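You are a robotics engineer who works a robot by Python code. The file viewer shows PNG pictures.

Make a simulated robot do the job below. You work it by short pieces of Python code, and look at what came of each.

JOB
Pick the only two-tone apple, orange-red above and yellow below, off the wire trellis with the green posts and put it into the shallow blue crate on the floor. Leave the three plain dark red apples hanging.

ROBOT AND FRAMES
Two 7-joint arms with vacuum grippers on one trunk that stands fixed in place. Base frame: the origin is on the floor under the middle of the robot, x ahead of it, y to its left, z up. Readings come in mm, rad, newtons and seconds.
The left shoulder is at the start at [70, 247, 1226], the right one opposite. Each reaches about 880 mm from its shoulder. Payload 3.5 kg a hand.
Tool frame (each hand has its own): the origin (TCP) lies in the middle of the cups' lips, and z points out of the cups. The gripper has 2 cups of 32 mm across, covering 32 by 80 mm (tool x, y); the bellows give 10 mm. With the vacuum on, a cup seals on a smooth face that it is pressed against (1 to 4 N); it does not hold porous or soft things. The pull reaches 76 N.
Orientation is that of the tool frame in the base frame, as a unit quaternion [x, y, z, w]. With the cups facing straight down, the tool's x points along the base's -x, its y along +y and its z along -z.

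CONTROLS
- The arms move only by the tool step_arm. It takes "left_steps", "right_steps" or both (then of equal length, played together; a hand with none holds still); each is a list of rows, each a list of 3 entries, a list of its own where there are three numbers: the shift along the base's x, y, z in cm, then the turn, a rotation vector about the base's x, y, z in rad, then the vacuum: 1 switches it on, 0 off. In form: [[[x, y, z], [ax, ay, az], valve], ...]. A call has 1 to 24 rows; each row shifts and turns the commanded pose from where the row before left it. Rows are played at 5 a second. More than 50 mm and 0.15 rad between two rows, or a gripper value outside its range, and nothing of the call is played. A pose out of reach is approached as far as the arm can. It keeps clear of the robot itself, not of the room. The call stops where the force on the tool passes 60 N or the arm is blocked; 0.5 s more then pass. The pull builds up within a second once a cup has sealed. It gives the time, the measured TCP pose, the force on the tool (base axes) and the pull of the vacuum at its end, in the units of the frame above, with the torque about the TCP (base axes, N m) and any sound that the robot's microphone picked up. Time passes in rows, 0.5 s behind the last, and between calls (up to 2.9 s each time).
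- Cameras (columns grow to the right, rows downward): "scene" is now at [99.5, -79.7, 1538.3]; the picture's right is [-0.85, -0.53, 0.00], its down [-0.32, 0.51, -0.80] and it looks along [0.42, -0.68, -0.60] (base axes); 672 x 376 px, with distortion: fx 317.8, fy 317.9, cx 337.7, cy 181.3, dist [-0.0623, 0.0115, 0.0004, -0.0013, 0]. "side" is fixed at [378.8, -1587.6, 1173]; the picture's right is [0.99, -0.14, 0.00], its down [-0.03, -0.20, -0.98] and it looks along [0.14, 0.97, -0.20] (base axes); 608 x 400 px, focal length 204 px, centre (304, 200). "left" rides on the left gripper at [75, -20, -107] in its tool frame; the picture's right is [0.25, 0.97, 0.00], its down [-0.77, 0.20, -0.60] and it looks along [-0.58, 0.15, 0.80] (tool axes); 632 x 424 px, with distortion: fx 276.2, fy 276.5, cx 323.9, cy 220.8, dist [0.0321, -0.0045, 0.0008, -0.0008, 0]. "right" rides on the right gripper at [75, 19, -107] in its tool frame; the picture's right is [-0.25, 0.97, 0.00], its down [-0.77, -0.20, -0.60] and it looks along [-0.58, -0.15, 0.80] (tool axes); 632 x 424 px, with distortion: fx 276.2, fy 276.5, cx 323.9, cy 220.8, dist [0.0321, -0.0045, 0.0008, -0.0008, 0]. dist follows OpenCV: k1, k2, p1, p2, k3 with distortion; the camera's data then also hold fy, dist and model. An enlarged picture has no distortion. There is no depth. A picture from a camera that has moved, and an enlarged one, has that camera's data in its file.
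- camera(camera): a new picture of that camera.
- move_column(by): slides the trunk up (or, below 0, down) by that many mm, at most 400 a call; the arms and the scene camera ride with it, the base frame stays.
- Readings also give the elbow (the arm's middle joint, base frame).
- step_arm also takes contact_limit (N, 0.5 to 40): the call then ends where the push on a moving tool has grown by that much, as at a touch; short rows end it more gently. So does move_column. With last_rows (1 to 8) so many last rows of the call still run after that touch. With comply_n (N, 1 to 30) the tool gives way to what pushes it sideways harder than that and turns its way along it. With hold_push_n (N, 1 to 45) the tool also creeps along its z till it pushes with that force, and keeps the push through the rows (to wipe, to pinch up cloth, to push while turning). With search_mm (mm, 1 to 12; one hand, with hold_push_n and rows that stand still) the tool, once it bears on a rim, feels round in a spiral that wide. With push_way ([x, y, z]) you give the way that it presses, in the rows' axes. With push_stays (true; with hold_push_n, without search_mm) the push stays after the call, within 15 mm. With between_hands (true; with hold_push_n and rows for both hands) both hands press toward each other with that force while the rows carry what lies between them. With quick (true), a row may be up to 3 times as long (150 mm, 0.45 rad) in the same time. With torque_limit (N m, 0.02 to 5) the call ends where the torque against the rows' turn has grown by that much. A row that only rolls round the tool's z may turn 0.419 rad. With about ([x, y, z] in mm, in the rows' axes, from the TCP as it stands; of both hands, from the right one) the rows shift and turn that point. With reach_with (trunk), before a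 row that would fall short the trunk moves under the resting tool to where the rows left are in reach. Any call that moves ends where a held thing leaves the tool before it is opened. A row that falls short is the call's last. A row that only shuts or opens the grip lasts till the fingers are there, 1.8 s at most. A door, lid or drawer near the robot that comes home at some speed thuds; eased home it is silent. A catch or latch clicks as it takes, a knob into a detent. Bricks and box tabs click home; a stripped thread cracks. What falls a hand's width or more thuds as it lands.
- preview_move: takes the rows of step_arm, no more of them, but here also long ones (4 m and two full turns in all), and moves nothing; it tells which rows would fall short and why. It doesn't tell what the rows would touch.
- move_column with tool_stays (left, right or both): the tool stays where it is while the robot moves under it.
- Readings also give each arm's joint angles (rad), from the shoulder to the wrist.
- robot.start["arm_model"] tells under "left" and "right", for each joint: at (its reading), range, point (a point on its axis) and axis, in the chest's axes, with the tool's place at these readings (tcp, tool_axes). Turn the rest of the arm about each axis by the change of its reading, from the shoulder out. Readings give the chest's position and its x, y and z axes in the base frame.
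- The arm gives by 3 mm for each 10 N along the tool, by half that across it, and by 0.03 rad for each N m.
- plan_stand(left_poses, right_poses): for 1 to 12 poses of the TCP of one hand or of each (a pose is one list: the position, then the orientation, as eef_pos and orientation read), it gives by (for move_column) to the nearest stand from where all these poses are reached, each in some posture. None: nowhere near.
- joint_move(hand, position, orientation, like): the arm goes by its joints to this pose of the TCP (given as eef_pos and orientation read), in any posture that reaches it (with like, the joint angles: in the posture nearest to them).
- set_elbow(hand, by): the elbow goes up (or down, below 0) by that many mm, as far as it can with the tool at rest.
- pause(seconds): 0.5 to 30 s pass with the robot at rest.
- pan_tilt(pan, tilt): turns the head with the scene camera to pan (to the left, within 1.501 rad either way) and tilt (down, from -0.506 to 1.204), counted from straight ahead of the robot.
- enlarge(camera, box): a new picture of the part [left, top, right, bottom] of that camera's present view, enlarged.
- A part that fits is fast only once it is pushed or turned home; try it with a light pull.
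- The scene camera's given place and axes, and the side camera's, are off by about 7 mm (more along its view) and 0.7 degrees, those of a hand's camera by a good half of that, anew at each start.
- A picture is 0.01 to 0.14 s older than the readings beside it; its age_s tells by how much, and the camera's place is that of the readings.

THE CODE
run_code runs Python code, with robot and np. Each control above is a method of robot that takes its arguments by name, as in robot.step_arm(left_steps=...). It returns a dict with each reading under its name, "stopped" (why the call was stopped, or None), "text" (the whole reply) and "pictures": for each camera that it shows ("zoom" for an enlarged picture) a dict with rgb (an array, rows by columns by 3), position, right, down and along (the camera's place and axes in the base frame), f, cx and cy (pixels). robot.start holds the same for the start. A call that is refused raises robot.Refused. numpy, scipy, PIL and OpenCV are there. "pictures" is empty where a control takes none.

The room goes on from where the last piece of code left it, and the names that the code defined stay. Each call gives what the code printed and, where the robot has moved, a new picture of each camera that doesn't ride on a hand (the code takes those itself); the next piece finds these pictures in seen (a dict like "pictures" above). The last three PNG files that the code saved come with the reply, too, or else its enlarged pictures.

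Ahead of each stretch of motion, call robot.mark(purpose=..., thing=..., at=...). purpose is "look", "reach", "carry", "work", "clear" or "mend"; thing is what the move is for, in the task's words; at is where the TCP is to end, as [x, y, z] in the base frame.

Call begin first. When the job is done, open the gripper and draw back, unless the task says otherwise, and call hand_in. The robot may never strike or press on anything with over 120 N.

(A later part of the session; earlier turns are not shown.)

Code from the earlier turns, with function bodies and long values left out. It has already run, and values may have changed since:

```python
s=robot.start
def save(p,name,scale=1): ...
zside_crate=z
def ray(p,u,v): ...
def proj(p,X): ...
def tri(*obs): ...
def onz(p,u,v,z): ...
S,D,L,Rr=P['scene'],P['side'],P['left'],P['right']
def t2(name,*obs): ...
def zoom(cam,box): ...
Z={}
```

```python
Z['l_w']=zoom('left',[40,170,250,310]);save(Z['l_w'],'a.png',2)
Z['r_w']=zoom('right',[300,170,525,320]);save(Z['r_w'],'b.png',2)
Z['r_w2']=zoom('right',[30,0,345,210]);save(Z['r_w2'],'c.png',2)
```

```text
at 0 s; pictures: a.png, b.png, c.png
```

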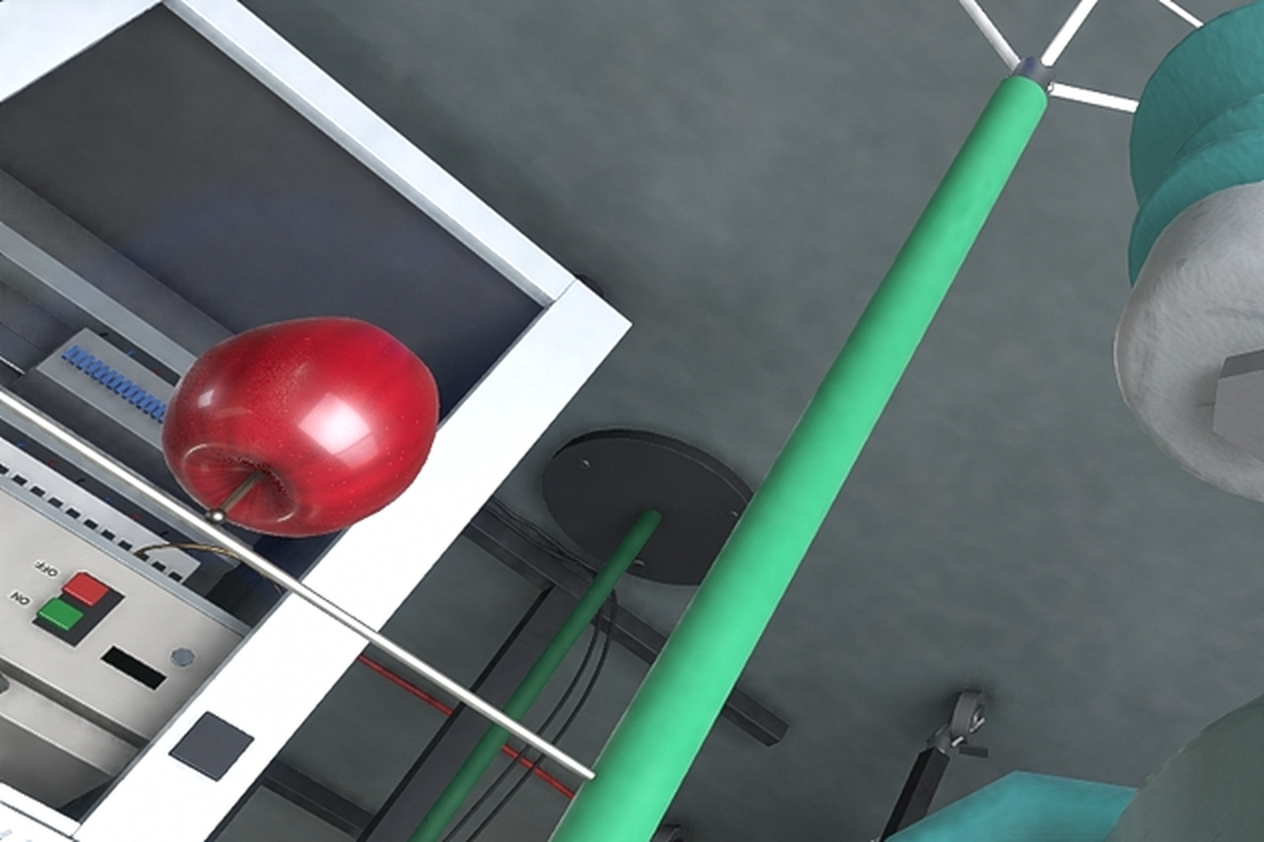

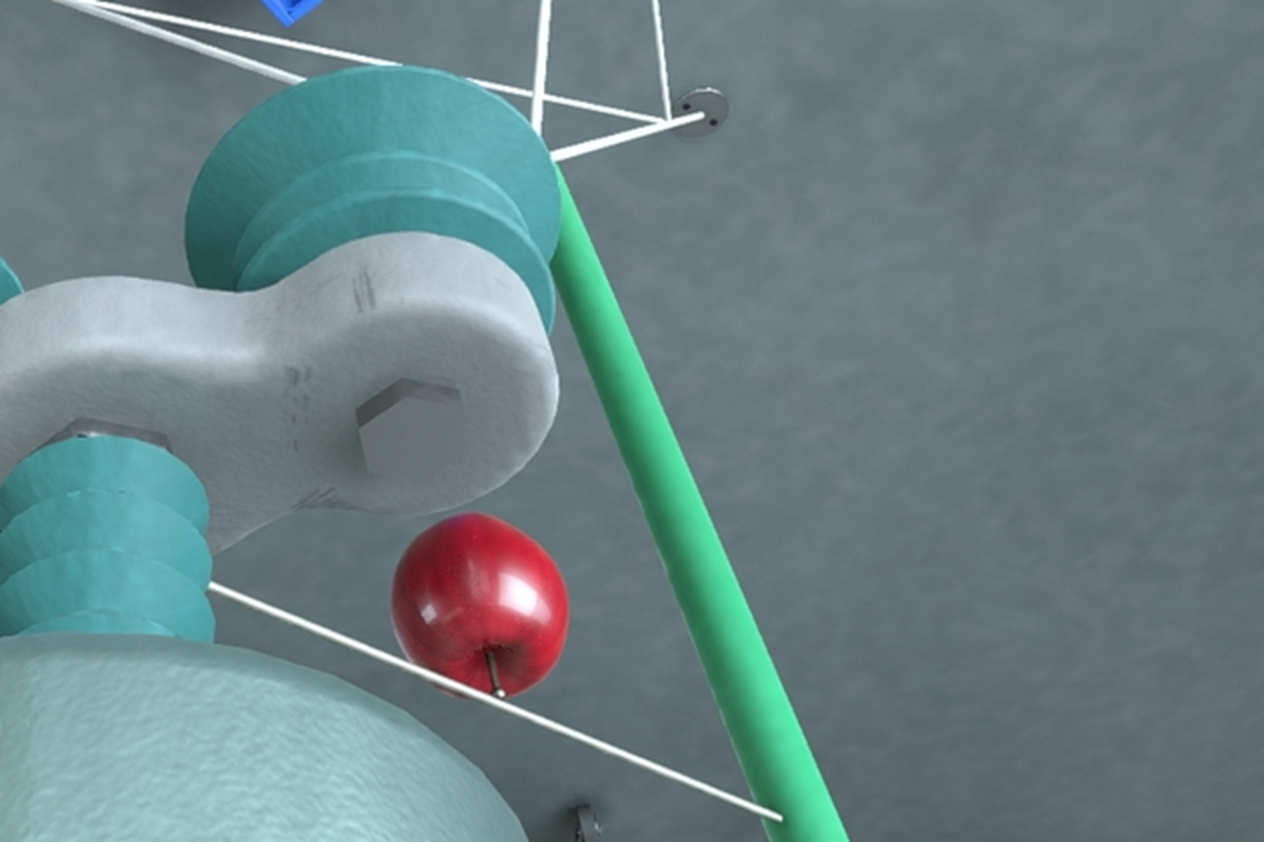

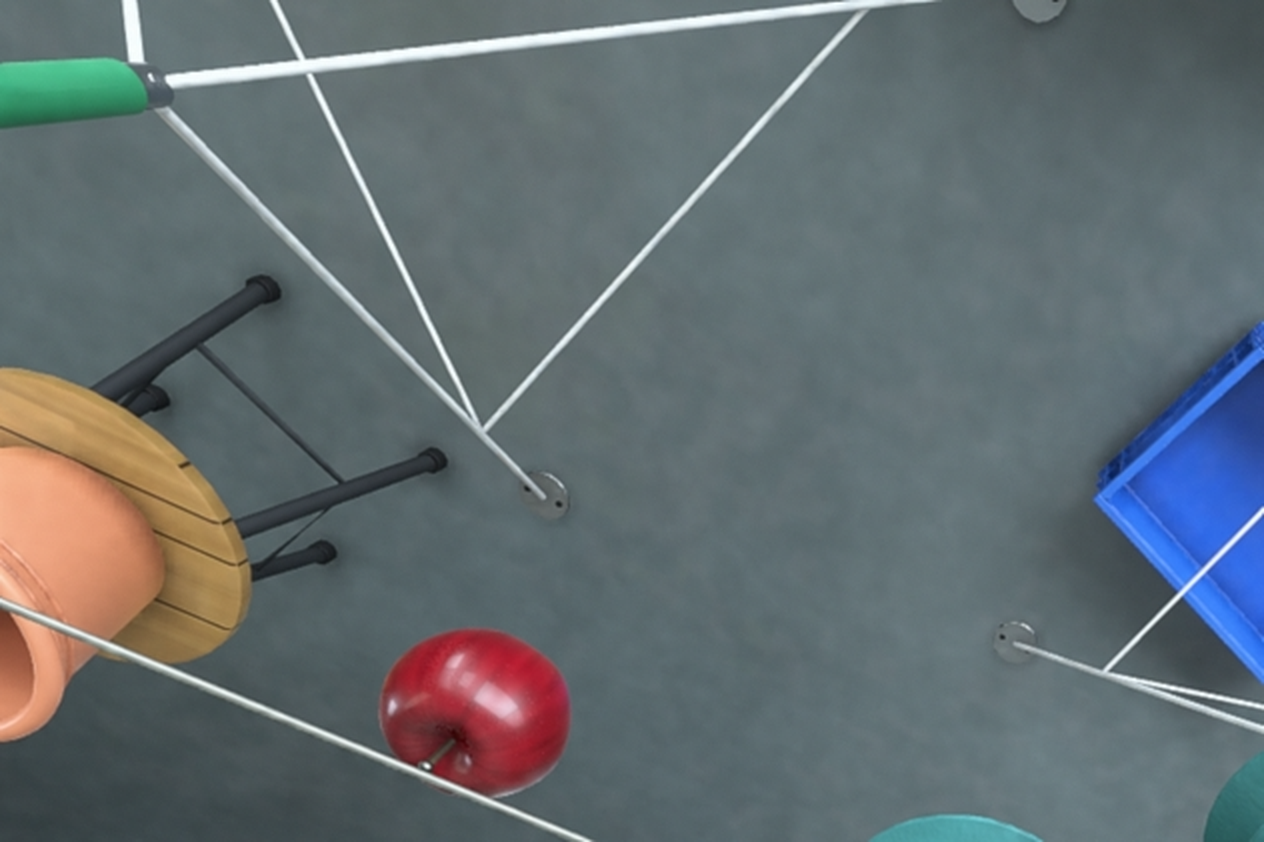

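```python
from scipy.optimize import least_squares
from scipy.spatial.transform import Rotation as Rot
Z['r_full']=Rr;Z['d_full']=D;Z['s_full']=S;Z['l_full']=L
OBS={
'footA':[('l_cr',1155,73),('d_tr',337,364),('r_full',816,51)],
'footB':[('l_cr',113,472),('r_cr',139,702),('s_tr',1233,184)],
'footC':[('s_tr',101,732),('d_tr',797,306),('r_w',702,113)],
'brA':[('l_cr',1002,290),('r_cr',1014,34),('d_tr',413,288)],
'brB':[('l_cr',200,583),('r_cr',298,758),('s_tr',1104,183),('d_cr',937,530)],
'brC':[('s_tr',193,611),('d_tr',763,247),('r_w',669,124)],
'c1':[('d_cr',207,283),('l_cr',657,192),('r_cr',597,151)],
'c2':[('d_cr',632,57),('l_cr',841,709),('r_cr',919,572)],
'c3':[('d_cr',966,296),('l_cr',522,778),('r_cr',618,802),('s_tr',804,364)],
'c4':[('d_cr',519,615),('l_cr',287,290),('r_cr',282,440),('s_tr',1277,399)],
'b1':[('s_w',700,559),('l_w',217,516),('r_w',499,694),('d_rob',1066,624)],
'b2':[('s_w',1113,515),('d_rob',964,616)],
'b3':[('r_w2',425,767),('d_rob',730,597)],
'ball':[('s_ap',637,156),('d_ap',577,284)],
'apple':[('s_ap',679,460),('d_ap',577,431)],
'hub':[('s_tr',519,172),('l_w',1030,78),('d_tr',649,44)],
'hub2':[('r_w2',148,85),('d_full',308,703)],
'ltcp':[('d_rob',677,423)],
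'floor3':[('l_cr',567,708),('r_cr',610,712),('s_tr',848,458)],
}
cams='sdlr'
def corr(p,x):
    # x: camera-frame rotation vector and shift
    M=np.stack([p['right'],p['down'],p['along']],1)
    M2=M@Rot.from_rotvec(x[:3]).as_matrix()
    q=dict(p);q['right'],q['down'],q['along']=M2.T;q['position']=np.array(p['position'])+M@x[3:]
    return q
names=list(OBS)
def px(u,v): return np.array([u/2,v/2])
X0=[]
for n in names:
    X0.append(tri(*[(Z[k],*px(u,v)) for k,u,v in OBS[n]])[0] if len(OBS[n])>1 else np.array(s['left_eef_pos']))
def res(x,show=False):
    C=x[:24].reshape(4,6);X=x[24:].reshape(-1,3);r=[]
    for i,c in enumerate(cams):
        k=1 if c in 'sd' else .55
        r+=list(C[i,:3]/(0.008*k))+list(C[i,3:]/(np.array([4.5,4.5,7])*k))
    for n,Xi in zip(names,X):
        for k,u,v in OBS[n]:
            e=proj(corr(Z[k],C[cams.index(k[0])]),Xi)[0]-px(u,v)
            if show: print(n,k,e)
            r+=list(e/(3 if n in('apple','hub','hub2','floor3') else 0.8))
        if n.startswith('foot'): r.append((Xi[2]-5)/2)
        if n=='ltcp': r+=list((Xi-s['left_eef_pos'])/2)
    d=dict(zip(names,X))
    zc=[d[k][2] for k in('c1','c2','c3','c4')];r+=list((zc-np.mean(zc))/1)
    zc=[d[k][2] for k in('b1','b2','b3')];r+=list((zc-np.mean(zc))/1)
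    return np.array(r)
sol=least_squares(res,np.r_[np.zeros(24),np.ravel(X0)],x_scale=np.r_[np.tile([.01]*3+[5]*3,4),np.ones(3*len(names))*5])
CC=dict(zip(cams,sol.x[:24].reshape(4,6)));W=dict(zip(names,sol.x[24:].reshape(-1,3)))
res(sol.x,True)
print(sol.cost)
for c in cams: print(c,np.degrees(CC[c][:3]).round(2).tolist(),CC[c][3:])
for n in names: print(n,W[n])
```

```text
footA l_cr [ 0.1 -0.3]
footA d_tr [0.4 0.2]
footA r_full [0.2 0.6]
footB l_cr [ 0.1 -0.3]
footB r_cr [-0.   0.1]
footB s_tr [-0.2 -0.1]
footC s_tr [0.1 0.4]
footC d_tr [ 0.2 -0.2]
footC r_w [-0.3  0.4]
brA l_cr [0.4 0.1]
brA r_cr [-0.5 -0.1]
brA d_tr [ 0.4 -0.5]
brB l_cr [-0.2 -0. ]
brB r_cr [ 0.2 -0.6]
brB s_tr [0.1 0.1]
brB d_cr [ 0.4 -0.2]
brC s_tr [-0.1 -0.3]
brC d_tr [0.4 0.1]
brC r_w [ 0.3 -0.7]
c1 d_cr [ 0.2 -0. ]
c1 l_cr [-0.6  0.5]
c1 r_cr [ 0.2 -0.7]
c2 d_cr [-0.1 -0.2]
c2 l_cr [-0.6 -0.2]
c2 r_cr [0.5 0.2]
c3 d_cr [-0.4 -0.1]
c3 l_cr [0.  0.2]
c3 r_cr [-0.6  0.4]
c3 s_tr [-0.2  0.1]
c4 d_cr [-0.3  0.5]
c4 l_cr [ 0.4 -0. ]
c4 r_cr [0.2 0.5]
c4 s_tr [-0.  0.]
b1 s_w [0.2 0. ]
b1 l_w [0. 0.]
b1 r_w [0.1 0.2]
b1 d_rob [-0.2  0.3]
b2 s_w [0.  0.1]
b2 d_rob [0.1 0. ]
b3 r_w2 [0. 0.]
b3 d_rob [-0.  -0.2]
ball s_ap [ 0.  -0.1]
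ball d_ap [0.  0.3]
apple s_ap [ 0.  -0.2]
apple d_ap [-0.   0.4]
hub s_tr [1. 0.]
hub l_w [0.5 1.6]
hub d_tr [-1.4  0.5]
hub2 r_w2 [-0.5 -0.4]
hub2 d_full [1.6 0.5]
ltcp d_rob [-0.1 -1.1]
floor3 l_cr [ 0.8 -1.2]
floor3 r_cr [0.  0.8]
floor3 s_tr [-0.1 -0.5]
16.03482142347649
s [0.27, -0.46, 0.55] [ 5.2 -7.2 -9.8]
d [0.48, -0.01, 0.18] [ 0.8  3.5 -2.9]
l [-0.04, -0.27, -0.07] [-0.8  1.1  0.7]
r [0.18, 0.11, -0.03] [ 1.  -0.1 -3.6]
footA [386.6 -59.4   5.3]
footB [ 896. -862.    5.]
footC [1336.2  -19.     5.3]
brA [ 525.2 -131.5  200.8]
brB [ 891.4 -708.   196.4]
brC [1206.1 -102.4  200.2]
c1 [ 541.5 -394.9  123.1]
c2 [ 896.4 -214.4  122.9]
c3 [1031.5 -478.6  123. ]
c4 [ 676.6 -659.7  123.9]
b1 [ 766.7 -424.5 1229.2]
b2 [ 611.4 -578.9 1229.3]
b3 [ 382.4 -807.1 1228.9]
ball [ 603.1 -587.9 1444.2]
apple [ 603.8 -587.7 1392.5]
hub [ 871.6 -313.5  700. ]
hub2 [   72.9 -1116.    703.1]
ltcp [ 317.9  -13.2 1530.8]
floor3 [1004.2 -470.6   14.1]
at 0 s; pictures: none, as the robot has not moved
```

```python
tdir=W['b1']-W['b3'];tdir[2]=0;tdir/=np.linalg.norm(tdir);ndir=np.array([tdir[1],-tdir[0],0]);up=np.array([0,0,1.])
print(tdir.round(3).tolist(),ndir.round(3).tolist(),[round(ndir@W[k],1) for k in('b1','b2','b3','ball','hub','hub2')])
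# apple outline on the plane across the view
for k,ol in {'s_ap':[(540,254),(500,288),(478,345),(467,420),(475,490),(500,560),(540,625),(590,670),(650,690),(700,693),(760,686),(810,664),(850,620),(875,550),(890,470),(884,400),(860,330),(820,278),(770,244),(680,231)],
             'd_ap':[(577,316),(530,321),(495,345),(477,380),(471,420),(478,470),(495,512),(525,540),(575,546),(620,538),(655,505),(675,460),(682,415),(676,375),(655,338),(620,320)]}.items():
    p=corr(Z[k],CC[k[0]]);a=W['apple']-p['position'];a/=np.linalg.norm(a);h=np.cross(a,up);h/=np.linalg.norm(h);vv=np.cross(h,a)
    out=[]
    for u,v in ol:
        o,d=ray(p,u/2,v/2);X=o+d*((W['apple']-o)@a)/(d@a)-W['apple'];out.append((round(X@h,1),round(X@vv,1)))
    print(k,np.array(out).tolist())
z=zoom('side',[220,28,300,105]);Z['d_hand']=z;save(z,'a.png',2);print(z['f'])
z=zoom('side',[305,96,337,126]);save(z,'b.png',2)
```

```text
[0.709, 0.706, 0.0] [0.706, -0.709, 0.0] [np.float64(841.8), np.float64(841.6), np.float64(841.8), np.float64(842.2), np.float64(837.1), np.float64(842.3)]
s_ap [[-19.5, 36.1], [-27.6, 30.9], [-33.3, 21.6], [-37.6, 9.2], [-38.3, -2.9], [-36.0, -15.3], [-30.6, -27.2], [-22.7, -35.9], [-12.1, -40.3], [-2.7, -41.6], [8.9, -41.2], [19.0, -37.9], [27.8, -30.5], [34.4, -18.3], [39.2, -4.3], [39.8, 8.0], [36.9, 20.2], [30.8, 29.4], [22.4, 35.6], [6.3, 38.6]]
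d_ap [[-0.4, 39.6], [-17.9, 38.3], [-30.9, 30.5], [-37.7, 18.6], [-40.0, 4.9], [-37.4, -12.7], [-30.9, -27.7], [-19.4, -37.9], [-0.2, -40.4], [17.0, -37.8], [30.0, -26.3], [37.2, -10.5], [39.4, 5.0], [36.8, 18.8], [28.6, 31.6], [15.5, 37.9]]
1059.3
at 0 s; pictures: a.png, b.png
```

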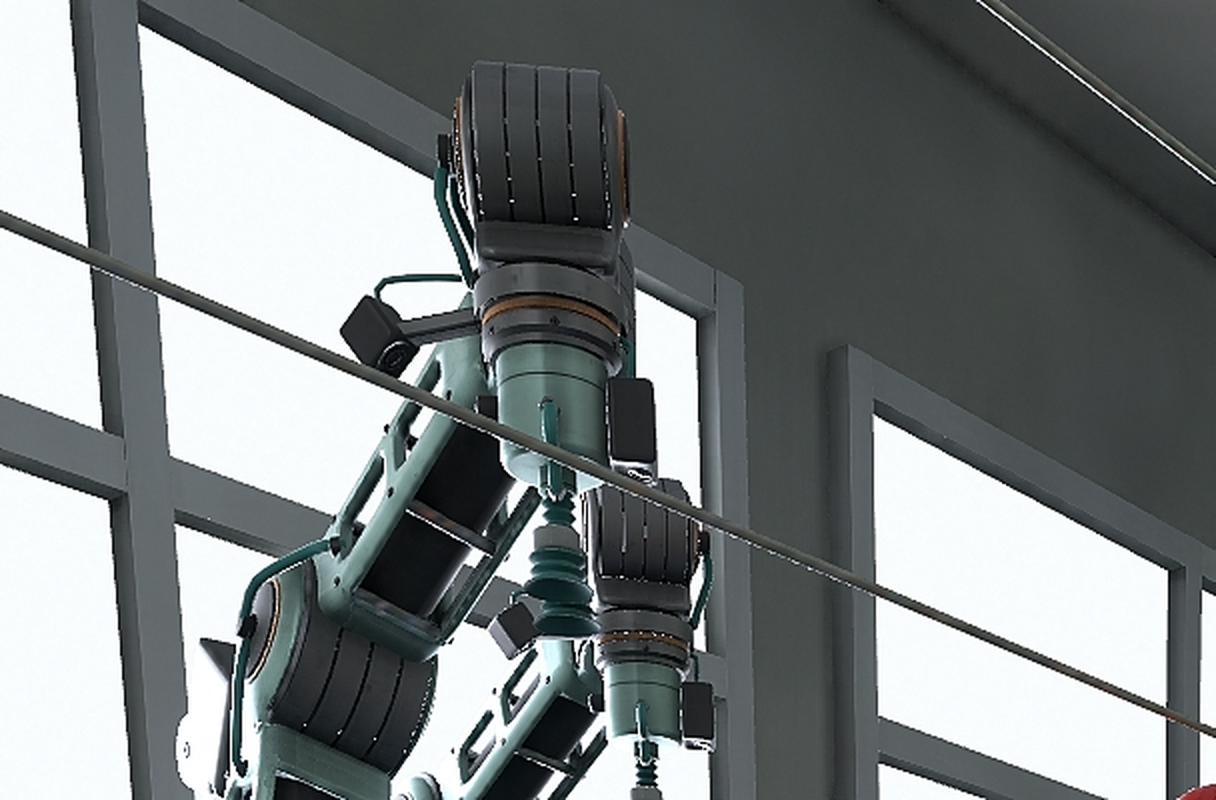

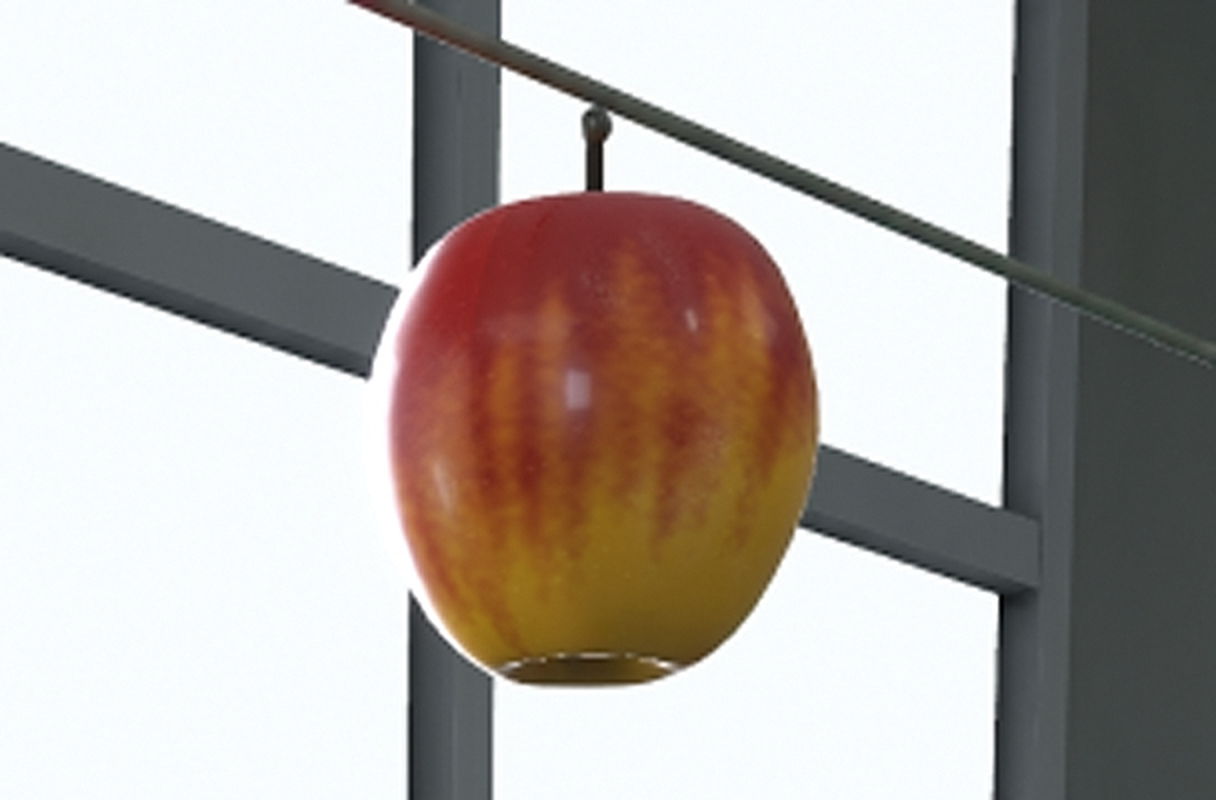

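```python
AM=s['arm_model']
def fk(q,hand='right',chest=np.array([0,0,1226.])):
    m=AM[hand];R=np.eye(3);t=np.zeros(3);pts_=[]
    for i in range(7):
        p=np.array(m['point'][i]);a=np.array(m['axis'][i]);a=a/np.linalg.norm(a)
        pts_.append(R@p+t+chest)
        Ri=Rot.from_rotvec(a*(q[i]-m['at'][i])).as_matrix()
        t=t+R@(p-Ri@p);R=R@Ri
    return R@np.array(m['tcp'])+t+chest,R@np.array(m['tool_axes']).T,np.array(pts_)
print(fk(s['right_joint angles']))
def tool(h,el,roll=0):
    el=np.radians(el);zt=np.cos(el)*h+np.sin(el)*up;xt=np.sin(el)*h-np.cos(el)*up
    return Rot.from_matrix(np.stack([xt,np.cross(zt,xt),zt],1))*Rot.from_rotvec([0,0,np.radians(roll)])
Rg=tool(ndir,28)
cup=W['apple']-31*ndir-20*up
p0=np.array(s['right_eef_pos']);R0=Rot.from_quat(s['right_orientation'])
for sg in(1,-1):
    pg=cup-sg*24*Rg.apply([0,1,0]);pre=pg-60*ndir-10*up
    print(pg,pre,Rg.apply([0,1,0]))
    r=robot.preview_move(right_steps=[[((pre-p0)/10).tolist(),(Rg*R0.inv()).as_rotvec().tolist(),0],[((pg-pre)/10).tolist(),[0,0,0],0]])
    print(r)
udir=(W['c2']-W['c1']+W['c3']-W['c4']);udir[2]=0;udir/=np.linalg.norm(udir);vdir=np.array([udir[1],-udir[0],0]);c0=W['c1']*[1,1,0]
def cr(X): X=np.array(X)-c0;return np.stack([X@udir,X@vdir,X@up],-1)
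def uncr(u,v,z): return c0+u*udir+v*vdir+z*up
for k in('c1','c2','c3','c4','brA','brB','floor3','hub'): print(k,cr(W[k]))
Rp=tool(udir,-62);pp=uncr(125,150,55)-38*Rp.apply([0,0,1])
print(pp,robot.plan_stand(right_poses=[pp.tolist()+Rp.as_quat().tolist()])['text'])
print(robot.plan_stand(right_poses=[pg.tolist()+Rg.as_quat().tolist()])['text'])
```

```text
(array([ 297.6, -458.3, 1533.7]), array([[-1.,  0.,  0.],
       [ 0.,  1., -0.],
       [-0., -0., -1.]]), array([[  69.9, -174. , 1226.1],
       [  69.9, -246.5, 1226.1],
       [  89. , -228.1, 1330. ],
       [ 150.4, -210.9, 1573.7],
       [ 297.5, -387.6, 1690.7],
       [ 297.5, -458. , 1723.7],
       [ 297.5, -458.1, 1668.7]]))
[ 564.9 -582.6 1372.5] [ 522.6 -540.1 1362.5] [ 0.7  0.7 -0. ]
{'stopped': None, 'text': 'right hand would fall short: row 1, 2 (row 1: joint 1, 5 at its end (1 is at the shoulder); short by 256.0 mm and 1.885 rad; another posture of the arm reaches the last pose; with reach_with the robot looks for a place from which the rows are in reach)', 'right hand would fall short': 'row 1, 2 (row 1: joint 1, 5 at its end (1 is at the shoulder); short by 256.0 mm and 1.885 rad; another posture of the arm reaches the last pose; with reach_with the robot looks for a place from which the rows are in reach)', 'pictures': {}}
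[ 598.9 -548.8 1372.5] [ 556.6 -506.2 1362.5] [ 0.7  0.7 -0. ]
{'stopped': None, 'text': 'right hand would fall short: row 1, 2 (row 1: joint 1, 5 at its end (1 is at the shoulder); short by 273.0 mm and 1.885 rad; another posture of the arm reaches the last pose; with reach_with the robot looks for a place from which the rows are in reach)', 'right hand would fall short': 'row 1, 2 (row 1: joint 1, 5 at its end (1 is at the shoulder); short by 273.0 mm and 1.885 rad; another posture of the arm reaches the last pose; with reach_with the robot looks for a place from which the rows are in reach)', 'pictures': {}}
c1 [  0.    0.  123.1]
c2 [398.1   0.3 122.9]
c3 [398.7 297.1 123. ]
c4 [  0.2 297.3 123.9]
brA [ 105.  -242.   200.8]
brB [169.7 437.8 196.4]
floor3 [377.9 277.4  14.1]
hub [331.1  77.3 700. ]
[ 705.  -479.9   88.6] by: None
by: 0.0
at 0 s; pictures: scene, side
```

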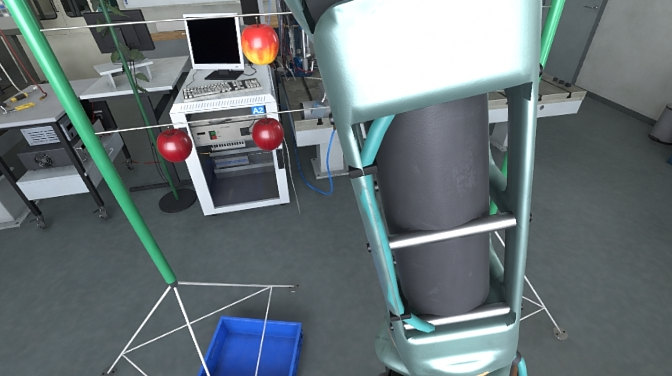

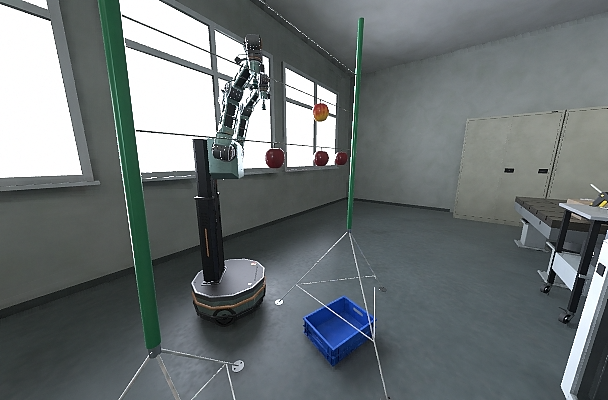

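```python
RNG=np.array(AM['right']['range'])
def ik(p,R,q0,chest=np.array([0,0,1226.]),w=0.3):
    def f(q):
        pp,RR,_=fk(q,chest=chest)
        return np.r_[pp-p,300*Rot.from_matrix(RR@R.as_matrix().T).as_rotvec(),w*(q-q0)]
    r=least_squares(f,np.clip(q0,RNG[:,0]+.011,RNG[:,1]-.011),bounds=(RNG[:,0]+.01,RNG[:,1]-.01))
    return r.x,np.linalg.norm(r.fun[:6])
# hand as spheres (tool frame)
HS=np.array([[0,24,-8,17],[0,-24,-8,17],[0,24,-28,16],[0,-24,-28,16],[0,0,-45,12],[0,0,-75,30],[0,0,-100,28],[0,0,-125,38],[0,0,-150,42],[0,0,-190,52],
 [-36,0,-78,20],[-36,0,-102,20],[0,-32,-75,10],[82,20,-120,22],[55,12,-128,12]],float)
def segd(X,a,b):
    t=np.clip((X-a)@(b-a)/((b-a)@(b-a)),0,1);return np.linalg.norm(X-(a+t[...,None]*(b-a)),axis=-1)
def boxd(X,lo,hi): return np.linalg.norm(np.maximum(0,np.maximum(np.array(lo)-X,X-np.array(hi))),axis=-1)
hub=W['hub'];hub2=W['hub2']
def clear(X,r):
    C=cr(X);o={}
    o['near']=boxd(C,[0,0,0],[19,297,124]);o['left']=boxd(C,[0,0,0],[398,19,124]);o['right']=boxd(C,[0,278,0],[398,297,124])
    o['brace']=segd(X,W['brA'],W['brB'])-4;o['legA']=segd(X,W['footA'],hub)-6;o['legB']=segd(X,W['footB'],hub)-6
    o['post']=segd(X,hub,hub+1500*up)-20
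    for zz in(1235,1450,1740): o['wire%d'%zz]=segd(X,hub*[1,1,0]+zz*up+5*ndir,hub2*[1,1,0]+zz*up)-2
    for k in('b1','b2','b3'): o[k]=np.linalg.norm(X-(W[k]-48*up),axis=-1)-41
    return {k:float(np.min(v-r)) for k,v in o.items()}
sh=np.array([70,-246.5,504.])
def pose_place(x,sg):
    u,v,az,el,roll=x
    h=np.cos(np.radians(az))*udir+np.sin(np.radians(az))*vdir
    R=tool(h,el,roll);A=uncr(u,v,55);p=A-R.apply([0,sg*24,33]);return A,p,R
def evalp(x,sg):
    A,p,R=pose_place(x,sg)
    X=np.vstack([p+R.apply(HS[:,:3]),A]);r=np.r_[HS[:,3],42]
    c=clear(X,r);return c,np.linalg.norm(p+R.apply([0,0,-190])-sh)
from scipy.optimize import differential_evolution
for sg in(1,-1):
  for lim in(600,620,640):
    def f(x):
        c,d=evalp(x,sg);return -min(c.values())+3*max(0,d-lim)
    r=differential_evolution(f,[(60,160),(60,240),(-20,100),(-90,-30),(-100,100)],seed=0,maxiter=40,popsize=10,polish=False)
    c,d=evalp(r.x,sg);A,p,R=pose_place(r.x,sg)
    print(sg,lim,r.x,{k:round(v) for k,v in c.items() if v<100},round(d),robot.plan_stand(right_poses=[p.tolist()+R.as_quat().tolist()])['text'])
```

```text
1 600 [107.8 106.2  30.1 -56.  -86.7] {'near': 33, 'left': 33, 'brace': 33} 600 by: -700.0
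1 620 [101.  106.3  17.8 -61.8 -80.9] {'near': 34, 'left': 45, 'brace': 34} 618 by: -700.0
1 640 [ 99.4 123.   11.6 -63.2 -77. ] {'near': 34, 'left': 62, 'right': 89, 'brace': 35} 638 by: -700.0
-1 600 [115.5 106.6  29.4 -56.4  50.7] {'near': 31, 'left': 31, 'brace': 31} 599 by: -700.0
-1 620 [140.9 104.8   9.9 -47.8  74. ] {'near': 35, 'left': 36, 'brace': 35} 618 by: -700.0
-1 640 [ 98.5 103.3  -6.3 -68.2  75.1] {'near': 33, 'left': 42, 'brace': 33} 639 by: -700.0
at 0 s; pictures: scene, side
```

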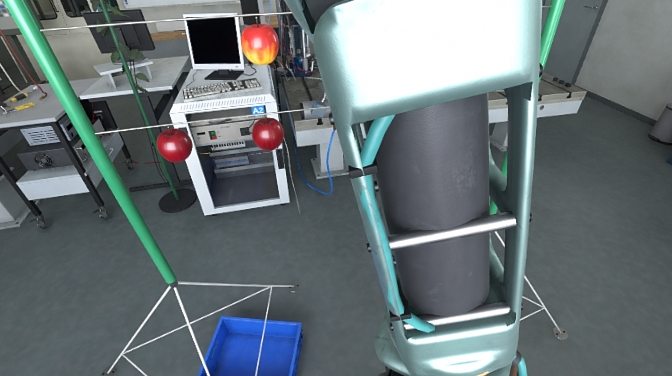

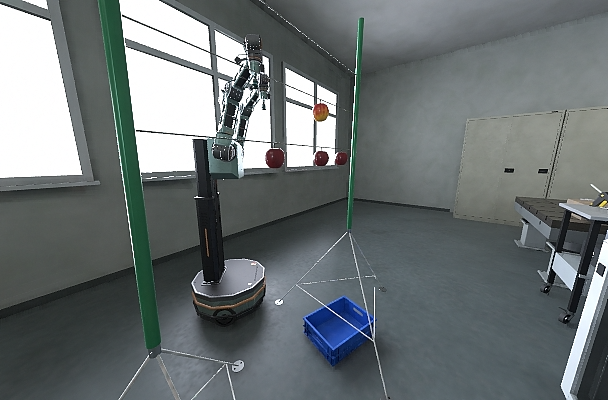

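```python
np.set_printoptions(precision=2,suppress=True,linewidth=170)
rng=np.random.default_rng(0)
q0=np.array(s['right_joint angles'])
def allik(p,R,chest=np.array([0,0,1226.]),N=25):
    out=[]
    for i in range(N):
        q,e=ik(p,R,rng.uniform(RNG[:,0],RNG[:,1]),chest)
        if e<1: out.append(q)
    return sorted(out,key=lambda q:q[2])
for sg in (1,-1):
  for rl in (0,30,-30,-60,60):
    def f(x):
        c,d=evalp(np.r_[x,rl],sg);return -min(c.values())+3*max(0,d-620)
    r=differential_evolution(f,[(60,160),(60,240),(-20,100),(-90,-30)],seed=0,maxiter=25,popsize=8,polish=False)
    print(sg,rl,r.x,r.fun)
sg=1
pg=cup-sg*24*Rg.apply([0,1,0]);pre=pg-70*ndir-10*up
print('pre')
for q in allik(pre,Rg): print(q,fk(q)[2][3])
print('place')
A,p,R=pose_place([105,106,25,-60,-60],1);low=np.array([0,0,510.])
for q in allik(p,R,low): print(q,fk(q,chest=low)[2][3])
```

```text
1 0 [108.73  98.5   40.53 -71.47] -27.800470890355243
1 30 [129.43  91.45  32.54 -70.26] -28.42483057585372
1 -30 [ 95.66 116.49  55.23 -68.44] -26.224116029456916
1 -60 [ 98.33  91.83  10.08 -63.57] -30.51365997892789
1 60 [151.33  92.54  22.62 -63.93] -27.836531804135205
-1 0 [ 87.9  125.92  24.95 -70.13] -26.147266400461078
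-1 30 [ 91.91 107.48  35.5  -65.83] -30.735957321111336
-1 -30 [115.39 108.5    5.81 -68.06] -24.285504308036316
-1 -60 [114.49  96.56   9.83 -74.24] -27.0201250839865
-1 60 [126.13 113.17  12.6  -55.08] -32.79363859678074
pre
[-0.72  1.91 -2.16  2.14  1.46  1.73 -0.18] [ 176.29 -575.38 1321.44]
[ 2.06 -0.39 -0.94  2.16  1.17  0.84  1.92] [ 378.91 -133.4  1368.52]
[ 2.06 -0.39 -0.94  2.16  1.17  0.84  1.92] [ 378.91 -133.4  1368.52]
[ 2.27 -0.21 -0.63  2.14  1.46  0.92  1.83] [ 357.19 -190.67 1433.25]
[ 2.27 -0.21 -0.63  2.14  1.46  0.92  1.83] [ 357.19 -190.67 1433.25]
[ 2.96  0.67 -0.23  2.2  -0.12  1.62 -0.8 ] [ 150.04 -474.66 1490.84]
[ 2.91  1.01  0.23  2.18  0.83  1.65 -0.4 ] [ 144.64 -545.54 1409.28]
[ 0.84  1.14  2.41  2.14 -1.46  0.92  2.96] [ 209.71 -563.12 1132.49]
[ 0.84  1.14  2.41  2.14 -1.46  0.92  2.96] [ 209.71 -563.11 1132.48]
[ 0.75  1.09  2.56  2.15 -1.38  0.9   2.94] [ 212.53 -554.59 1110.81]
place
[ 0.64  0.07 -2.56  1.14  0.02  1.28  1.5 ] [ 301.72 -287.02  239.6 ]
[ 0.64  0.07 -2.56  1.14  0.02  1.28  1.5 ] [ 301.72 -287.02  239.6 ]
[ 0.65  0.05 -2.54  1.14 -0.05  1.28  1.41] [ 304.87 -281.7   241.58]
[ 1.31 -0.07 -1.38  0.99 -0.92  0.52 -0.33] [ 415.05 -251.55  413.12]
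[ 1.36 -0.05 -1.28  0.99 -0.9   0.45 -0.41] [ 418.14 -256.97  425.38]
[ 1.61  0.15 -0.61  1.08 -0.62  0.09 -0.94] [ 421.34 -316.37  496.97]
[ 1.65  0.23 -0.43  1.1  -0.5   0.01 -1.09] [ 416.2  -339.42  510.56]
[ 1.69  0.33 -0.21  1.12 -0.34 -0.05 -1.29] [ 406.44 -369.72  520.87]
[ 1.69  0.56  0.25  1.14  0.01 -0.1  -1.68] [ 378.54 -428.85  517.07]
[ 1.48  0.79  0.97  1.11  0.45 -0.01 -2.19] [ 336.83 -482.04  467.4 ]
[ 1.27  0.84  1.43  1.07  0.64  0.11 -2.44] [ 318.   -492.41  429.31]
[ 1.18  0.84  1.63  1.05  0.71  0.17 -2.55] [ 311.03 -493.02  411.92]
[ 1.12  0.84  1.75  1.04  0.75  0.2  -2.61] [ 307.41 -492.37  401.99]
at 0 s; pictures: none, as the robot has not moved
```

```python
def ik3(p,R,q3,qi,chest=np.array([0,0,1226.])):
    idx=[0,1,3,4,5,6]
    def f(x):
        q=np.insert(x,2,q3);pp,RR,_=fk(q,chest=chest)
        return np.r_[pp-p,300*Rot.from_matrix(RR@R.as_matrix().T).as_rotvec()]
    r=least_squares(f,np.array(qi)[idx]);return np.insert(r.x,2,q3),np.linalg.norm(r.fun)
for dz in (0,-170,-320):
  ch=np.array([0,0,1226.+dz]);print(dz)
  for seq in (np.arange(-0.2,-1.7,-0.2),np.arange(0,1.3,0.2)):
    q=np.array([2.96,0.67,-0.23,2.2,-0.12,1.62,-0.8])
    for q3 in seq:
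        q,e=ik3(pre,Rg,q3,q,ch);print(q,round(e,1),fk(q,chest=ch)[2][3].round(),fk(q,chest=ch)[2][5].round())
```

```text
0
[ 2.97  0.7  -0.2   2.2  -0.03  1.62 -0.76] 0.0 [ 147. -482. 1485.] [ 397. -414. 1273.]
[ 2.87  0.51 -0.4   2.19 -0.6   1.64 -1.  ] 0.0 [ 178. -433. 1513.] [ 397. -414. 1273.]
[ 2.7   0.32 -0.6   2.16 -1.18  1.68 -1.23] 0.0 [ 234. -375. 1518.] [ 397. -414. 1273.]
[ 2.51  0.14 -0.8   2.12 -1.64  1.77 -1.35] 0.0 [ 293. -320. 1497.] [ 397. -414. 1273.]
[ 2.33  0.01 -1.    2.1  -1.95  1.85 -1.36] 0.0 [ 340. -275. 1461.] [ 397. -414. 1273.]
[ 2.16 -0.09 -1.2   2.07 -2.18  1.93 -1.32] 0.0 [ 374. -245. 1417.] [ 397. -414. 1273.]
[ 1.99 -0.14 -1.4   2.06 -2.36  2.   -1.26] 0.0 [ 398. -227. 1369.] [ 397. -414. 1273.]
[ 1.83 -0.16 -1.6   2.04 -2.52  2.06 -1.18] 0.0 [ 415. -220. 1319.] [ 397. -414. 1273.]
[ 2.98  0.86  0.    2.19  0.43  1.63 -0.56] 0.0 [ 139. -518. 1450.] [ 397. -414. 1273.]
[ 2.92  0.99  0.2   2.18  0.78  1.65 -0.42] 0.0 [ 143. -542. 1415.] [ 397. -414. 1273.]
[ 2.82  1.09  0.4   2.17  1.03  1.67 -0.32] 0.0 [ 152. -558. 1384.] [ 397. -414. 1273.]
[ 2.7   1.16  0.6   2.16  1.22  1.69 -0.25] 0.0 [ 161. -567. 1359.] [ 397. -414. 1273.]
[ 2.56  1.21  0.8   2.15  1.36  1.71 -0.21] 0.0 [ 170. -572. 1338.] [ 397. -414. 1273.]
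[ 2.41  1.24  1.    2.14  1.47  1.73 -0.18] 0.0 [ 177. -576. 1320.] [ 397. -414. 1273.]
[ 2.25  1.26  1.2   2.13  1.56  1.75 -0.16] 0.0 [ 184. -578. 1303.] [ 397. -414. 1273.]
-170
[ 3.08  0.19 -0.2   1.97  0.79  0.99  0.24] 0.0 [ 123. -320. 1403.] [ 397. -414. 1273.]
[ 2.98 -0.03 -0.4   1.98  0.68  0.92  0.46] 0.0 [ 154. -249. 1405.] [ 397. -414. 1273.]
[ 2.87 -0.21 -0.6   1.98  0.56  0.87  0.63] 0.0 [ 190. -190. 1389.] [ 397. -414. 1273.]
[ 2.73 -0.34 -0.8   1.99  0.45  0.83  0.79] 0.0 [ 227. -147. 1363.] [ 397. -414. 1273.]
[ 2.59 -0.44 -1.    1.99  0.35  0.8   0.92] 0.0 [ 260. -118. 1331.] [ 397. -414. 1273.]
[ 2.43 -0.5  -1.2   1.99  0.25  0.79  1.04] 0.0 [ 291.  -99. 1297.] [ 397. -414. 1273.]
[ 2.28 -0.54 -1.4   2.    0.16  0.77  1.15] 0.0 [ 319.  -89. 1261.] [ 397. -414. 1273.]
[ 2.12 -0.55 -1.6   2.    0.07  0.77  1.25] 0.0 [ 344.  -87. 1224.] [ 397. -414. 1273.]
[ 3.14  0.44  0.    1.96  0.87  1.07 -0.  ] 0.0 [ 103. -397. 1380.] [ 397. -414. 1273.]
[ 3.16  0.69  0.2   1.96  0.9   1.16 -0.3 ] 0.0 [  96. -468. 1337.] [ 397. -414. 1273.]
[ 3.13  0.93  0.4   1.97  0.81  1.24 -0.67] 0.0 [ 101. -525. 1280.] [ 397. -414. 1273.]
[ 3.03  1.15  0.6   1.98  0.51  1.3  -1.18] 0.0 [ 113. -565. 1214.] [ 397. -414. 1273.]
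[ 2.85  1.28  0.8   2.    0.15  1.32 -1.64] 0.0 [ 127. -582. 1169.] [ 397. -414. 1273.]
[ 2.64  1.32  1.    2.   -0.08  1.32 -1.9 ] 0.0 [ 139. -586. 1147.] [ 397. -414. 1273.]
[ 2.44  1.34  1.2   1.99 -0.23  1.32 -2.08] 0.0 [ 150. -588. 1132.] [ 397. -414. 1273.]
-320
[ 3.18  0.16 -0.2   1.61  0.52  0.6  -0.15] 0.0 [  87. -310. 1259.] [ 397. -414. 1273.]
[ 3.12 -0.   -0.4   1.62  0.41  0.54  0.04] 0.0 [ 106. -258. 1263.] [ 397. -414. 1273.]
[ 3.04 -0.14 -0.6   1.62  0.29  0.5   0.21] 0.0 [ 133. -213. 1257.] [ 397. -414. 1273.]
[ 2.93 -0.26 -0.8   1.63  0.18  0.48  0.37] 0.0 [ 164. -177. 1245.] [ 397. -414. 1273.]
[ 2.82 -0.35 -1.    1.63  0.07  0.46  0.52] 0.0 [ 196. -150. 1228.] [ 397. -414. 1273.]
[ 2.69 -0.4  -1.2   1.63 -0.03  0.46  0.65] 0.0 [ 228. -132. 1207.] [ 397. -414. 1273.]
[ 2.56 -0.44 -1.4   1.63 -0.12  0.47  0.78] 0.0 [ 259. -122. 1184.] [ 397. -414. 1273.]
[ 2.43 -0.45 -1.6   1.63 -0.21  0.48  0.91] 0.0 [ 289. -119. 1160.] [ 397. -414. 1273.]
[ 3.21  0.34  0.    1.6   0.62  0.68 -0.34] 0.0 [  78. -364. 1245.] [ 397. -414. 1273.]
[ 3.21  0.51  0.2   1.59  0.69  0.76 -0.53] 0.0 [  80. -414. 1223.] [ 397. -414. 1273.]
[ 3.17  0.66  0.4   1.58  0.74  0.84 -0.72] 0.0 [  90. -456. 1197.] [ 397. -414. 1273.]
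[ 3.11  0.79  0.6   1.58  0.76  0.92 -0.9 ] 0.0 [ 105. -487. 1170.] [ 397. -414. 1273.]
[ 3.01  0.89  0.8   1.58  0.76  0.98 -1.06] 0.0 [ 122. -510. 1144.] [ 397. -414. 1273.]
[ 2.9   0.97  1.    1.58  0.73  1.04 -1.22] 0.0 [ 140. -526. 1120.] [ 397. -414. 1273.]
[ 2.77  1.02  1.2   1.59  0.69  1.09 -1.37] 0.0 [ 157. -536. 1099.] [ 397. -414. 1273.]
at 0 s; pictures: none, as the robot has not moved
```

```python
def rows_from(poses,p,R,valve):
    rows=[]
    for p2,R2 in poses:
        rows.append([((p2-p)/10).tolist(),(R2*R.inv()).as_rotvec().tolist(),valve]);p,R=p2,R2
    return rows
def armspheres(q,ch):
    p,R,J=fk(q,chest=ch)
    X=[p+HS[:,:3]@R.T];r=[HS[:,3]]
    for a,b,rr in((J[1],J[3],65),(J[3],J[4],55),(J[4],J[5],52)):
        X.append(np.linspace(a,b,8));r.append(np.full(8,rr))
    return np.vstack(X),np.concatenate(r)
def jpath(qa,qb,ch,N):
    out=[]
    for t in np.linspace(0,1,N+1)[1:]:
        p,R,_=fk(qa+(qb-qa)*t,chest=ch);out.append((p,Rot.from_matrix(R)))
    return out
for dz in(-170,-250,-320):
    ch=np.array([0,0,1226.+dz])
    q,e=ik3(pre,Rg,-0.7,[2.87,-0.21,-0.6,1.98,0.56,0.87,0.63],ch)
    ps=jpath(q0,q,ch,24)
    rows=rows_from(ps,p0+dz*up,R0,0)
    print(dz,q,max(np.linalg.norm(r[0]) for r in rows),max(np.linalg.norm(r[1]) for r in rows),sum(np.linalg.norm(r[0]) for r in rows),sum(np.linalg.norm(r[1]) for r in rows))
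    print(min(min(clear(*armspheres(q0+(q-q0)*t,ch)).values()) for t in np.linspace(0,1,25)))
    print(np.array([p for p,_ in ps])[::4].round().tolist())
    print(robot.preview_move(right_steps=rows)['text'])
    print('straight',robot.preview_move(right_steps=rows_from([(pre,Rg)],p0+dz*up,R0,0))['text'])
```

```text
-170 [ 2.8  -0.28 -0.7   1.99  0.5   0.85  0.71] 2.157743458890026 0.13352921381187605 38.49508362645714 2.9403006789263957
103.80563070292487
[[301.0, -477.0, 1354.0], [318.0, -547.0, 1333.0], [346.0, -601.0, 1334.0], [388.0, -628.0, 1346.0], [438.0, -622.0, 1361.0], [487.0, -582.0, 1367.0]]
every row is in reach
straight right hand would fall short: row 1 (row 1: joint 1, 5 at its end (1 is at the shoulder); short by 192.0 mm and 1.798 rad; another posture of the arm reaches the last pose; with reach_with the robot looks for a place from which the rows are in reach)
-250 [ 2.93 -0.24 -0.7   1.82  0.31  0.67  0.44] 1.9567915712839137 0.1299592084301879 38.43679319664002 2.7578499457022727
102.58084964415126
[[300.0, -476.0, 1277.0], [317.0, -543.0, 1267.0], [350.0, -594.0, 1277.0], [395.0, -620.0, 1299.0], [446.0, -614.0, 1326.0], [492.0, -578.0, 1350.0]]
every row is in reach
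straight right hand would fall short: row 1 (row 1: joint 1, 5 at its end (1 is at the shoulder); short by 195.0 mm and 1.728 rad; another posture of the arm reaches the last pose; with reach_with the robot looks for a place from which the rows are in reach)
-320 [ 2.99 -0.2  -0.7   1.62  0.24  0.49  0.29] 1.8098873024349953 0.12805066532158504 39.72420096888804 2.6673931265975077
89.18109645196468
[[300.0, -475.0, 1210.0], [319.0, -539.0, 1208.0], [353.0, -588.0, 1227.0], [400.0, -613.0, 1260.0], [451.0, -608.0, 1299.0], [494.0, -574.0, 1338.0]]
right hand would fall short: row 7, 8, 9, 10, 11, 12, 13, 14, 15, 16, 17, 18, 19, 20, 21, 22, 23, 24 (row 7: joint 1 at its end (1 is at the shoulder); short by 3.0 mm and 0.017 rad; another posture of the arm reaches the last pose; with reach_with the robot looks for a place from which the rows are in reach)
straight right hand would fall short: row 1 (row 1: joint 1, 5 at its end (1 is at the shoulder); short by 212.0 mm and 1.676 rad; another posture of the arm reaches the last pose; with reach_with the robot looks for a place from which the rows are in reach)
at 0 s; pictures: scene, side
```

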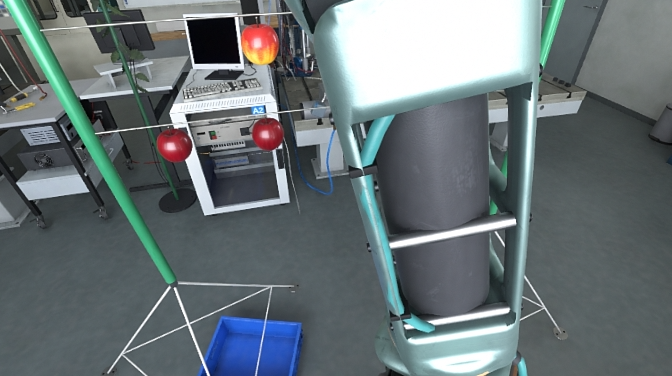

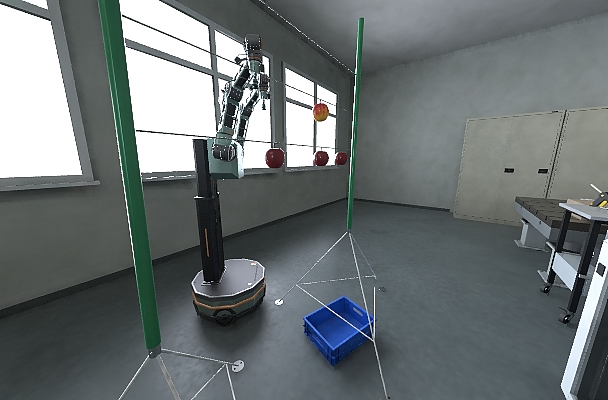

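```python
Rg=tool(ndir,28,-20);CUP=np.array([0,24.,0])
pg=cup-Rg.apply(CUP);pre=pg-55*ndir-10*up
dz=-170;ch=np.array([0,0,1226.+dz])
qpre,e=ik3(pre,Rg,-0.7,[2.87,-0.21,-0.6,1.98,0.56,0.87,0.3],ch);print(qpre)
xp=[102,106,20,-61,-75]
print(evalp(xp,1))
A,ppl,Rpl=pose_place(xp,1);off=546*up
cdir=-np.cos(np.radians(66))*udir+np.sin(np.radians(66))*up
ppre=ppl+200*cdir
for t in np.linspace(0,260,14):
    X=np.vstack([ppl+Rpl.apply(HS[:,:3]),A])+t*cdir;print(t,{k:round(v) for k,v in clear(X,np.r_[HS[:,3],42]).items() if v<100})
back=pg-130*ndir-70*up
from scipy.spatial.transform import Slerp
sl=Slerp([0,1],Rot.concatenate([Rg,Rpl]))
ps=jpath(q0,qpre,ch,12)+[(pg+25*ndir,Rg),(pg-30*ndir-30*up,Rg),(back,sl(.15))]
ps+=[(back+(ppre+off-back)*t,sl(.15+.85*t)) for t in(.25,.5,.75,1)]+[(ppl+off,Rpl)]
print(robot.preview_move(right_steps=rows_from(ps,p0+dz*up,R0,0))['text'])
q=qpre
for p,R in ps[12:]:
    q,e=ik(p,R,q,ch);c=clear(*armspheres(q,ch));k=min(c,key=c.get);print(p.round(),q,round(e,1),k,round(c[k]))
```

```text
[ 2.8  -0.25 -0.7   1.94  0.48  0.83  0.32]
({'near': 32.60926255768315, 'left': 44.99999999999997, 'right': 117.4254284405823, 'brace': 31.94989400133729, 'legA': 232.12984715538352, 'legB': 271.21674784441745, 'post': 467.3669642032604, 'wire1235': 924.552061445283, 'wire1450': 1138.6814742706258, 'wire1740': 1427.9066055238352, 'b1': 843.6589776430387, 'b2': 834.8210020803115, 'b3': 912.5328246836249}, np.float64(615.6846964509002))
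0.0 {'near': 33, 'left': 45, 'brace': 32}
20.0 {'near': 31, 'left': 45, 'brace': 32}
40.0 {'near': 25, 'left': 45, 'brace': 37}
60.0 {'near': 17, 'left': 45, 'brace': 35}
80.0 {'near': 9, 'left': 45, 'brace': 35}
100.0 {'near': 6, 'left': 48, 'brace': 42}
120.0 {'near': 11, 'left': 54, 'brace': 45}
140.0 {'near': 22, 'left': 63, 'brace': 48}
160.0 {'near': 37, 'left': 74, 'brace': 55}
180.0 {'near': 54, 'left': 87, 'brace': 65}
200.0 {'near': 72, 'brace': 77}
220.0 {'near': 90, 'brace': 92}
240.0 {}
260.0 {}
right hand would fall short: row 15 (row 15: the arm would meet the robot's body; short by 13.0 mm and 0.035 rad; another posture of the arm reaches the last pose; with reach_with the robot looks for a place from which the rows are in reach)
[ 581. -597. 1380.] [ 2.66 -0.1  -0.76  1.65  0.38  0.76  0.23] 0.0 b2 48
[ 542. -558. 1350.] [ 2.73 -0.2  -0.7   1.89  0.53  0.86  0.36] 0.0 b2 80
[ 471. -487. 1310.] [ 2.96 -0.36 -0.89  2.28 -0.32  0.95 -0.39] 0.0 b2 148
[ 507. -486. 1188.] [ 2.96  0.04 -0.87  2.29 -0.84  0.78 -1.36] 0.0 b2 86
[ 542. -486. 1067.] [ 2.75  0.17 -0.85  2.17 -0.9   0.51 -1.62] 0.0 b2 84
[ 578. -486.  945.] [ 2.45  0.19 -0.79  1.94 -0.84  0.25 -1.65] 0.0 b2 140
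[ 613. -486.  824.] [ 2.12  0.17 -0.72  1.57 -0.77 -0.06 -1.59] 0.0 b2 102
[ 685. -449.  641.] [ 1.64  0.22 -0.48  1.06 -0.58 -0.01 -1.38] 0.0 legB 169
at 0 s; pictures: scene, side
```

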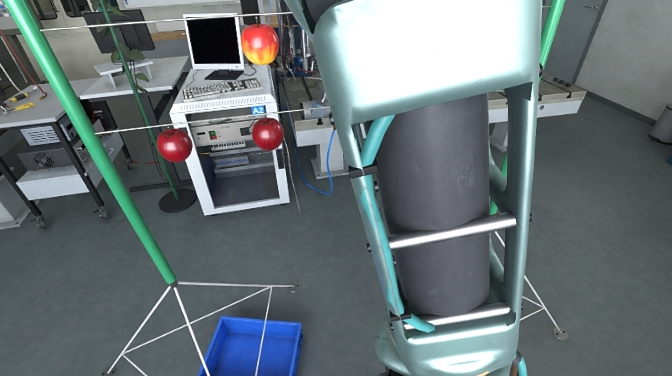

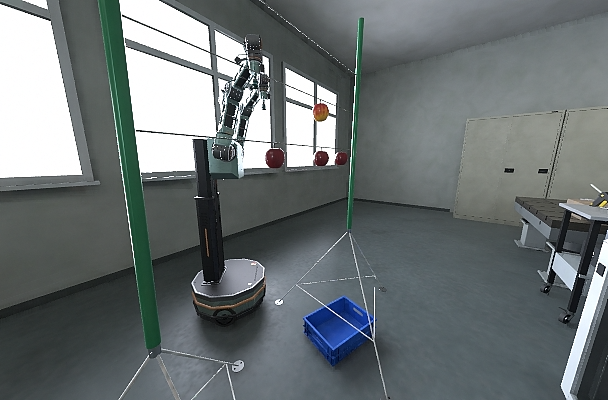

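```python
def state(r):
    global cur
    cur=r
    print({k:r.get(k) for k in('stopped','time_s','right_eef_pos','right_force','right_wrist_torque','right_pull','right_joint angles','right_elbow','chest position')})
    return np.array(r['right_eef_pos']),Rot.from_quat(r['right_orientation'])
dz=-200;ch=np.array([0,0,1226.+dz])
qpre,e=ik3(pre,Rg,-0.7,qpre,ch)
ps=jpath(q0,qpre,ch,21);ps[-1]=(pre,Rg)
rows=rows_from(ps,p0+dz*up,R0,0)
t=robot.preview_move(right_steps=rows)['text'];print(t,max(np.linalg.norm(r[1]) for r in rows))
assert t.startswith('every') and max(np.linalg.norm(r[1]) for r in rows)<.148
robot.mark(purpose='reach',thing='two-tone apple',at=pre.tolist())
p,R=state(robot.move_column(by=dz))
rows=rows_from(ps,p,R,0)
t=robot.preview_move(right_steps=rows)['text'];print(t)
assert t.startswith('every')
r=robot.step_arm(right_steps=rows);p,R=state(r);print(r['text'])
H1=robot.camera(camera='right')['pictures']['right'];save(H1,'a.png',2)
```

```text
every row is in reach 0.13966264420539293
{'stopped': None, 'time_s': 3.0, 'right_eef_pos': [297.5, -458.7, 1334.8], 'right_force': [-0.2, -0.6, 0.7], 'right_wrist_torque': [0.0, 0.0, -0.02], 'right_pull': 0.0, 'right_joint angles': [2.958, -0.173, -1.016, 1.253, 0.613, -2.007, -1.571], 'right_elbow': [151.6, -210.5, 1372.8], 'chest position': [-0.4, 0.1, 1027.2]}
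every row is in reach
{'stopped': None, 'time_s': 7.7, 'right_eef_pos': [525.0, -540.4, 1368.3], 'right_force': [-0.4, 0.2, 0.4], 'right_wrist_torque': [0.03, 0.03, -0.03], 'right_pull': 0.1, 'right_joint angles': [2.934, -0.14, -0.559, 1.874, 0.485, 0.794, 0.098], 'right_elbow': [170.5, -213.9, 1370.0], 'chest position': [-0.1, 0.0, 1027.1]}
time_s: 7.7
left_eef_pos: [318.1, -13.1, 1333.2]
left_orientation: [0.001, 1.0, 0.0, 0.001]
left_force: [-0.3, -1.1, 0.5]
left_wrist_torque: [-0.03, 0.02, 0.01]
left_pull: 0.1
left_joint angles: [2.95, 0.028, 0.967, 1.117, -0.456, -1.974, 1.381]
left_elbow: [157.1, 233.1, 1374.5]
right_eef_pos: [525.0, -540.4, 1368.3]
right_orientation: [0.113, 0.501, -0.463, 0.722]
right_force: [-0.4, 0.2, 0.4]
right_wrist_torque: [0.03, 0.03, -0.03]
right_pull: 0.1
right_joint angles: [2.934, -0.14, -0.559, 1.874, 0.485, 0.794, 0.098]
right_elbow: [170.5, -213.9, 1370.0]
right joints allow a turn about the tool's z of: [2.967, -0.698]
trunk travel left (down, up): [-522.0, 318.0]
chest position: [-0.1, 0.0, 1027.1]
chest axes: [[1.0, 0.0, 0.0], [0.0, 1.0, 0.0002], [0.0, -0.0002, 1.0]]
head pan, tilt: [-1.016, 0.641]
at 8 s; pictures: scene, side, a.png
```

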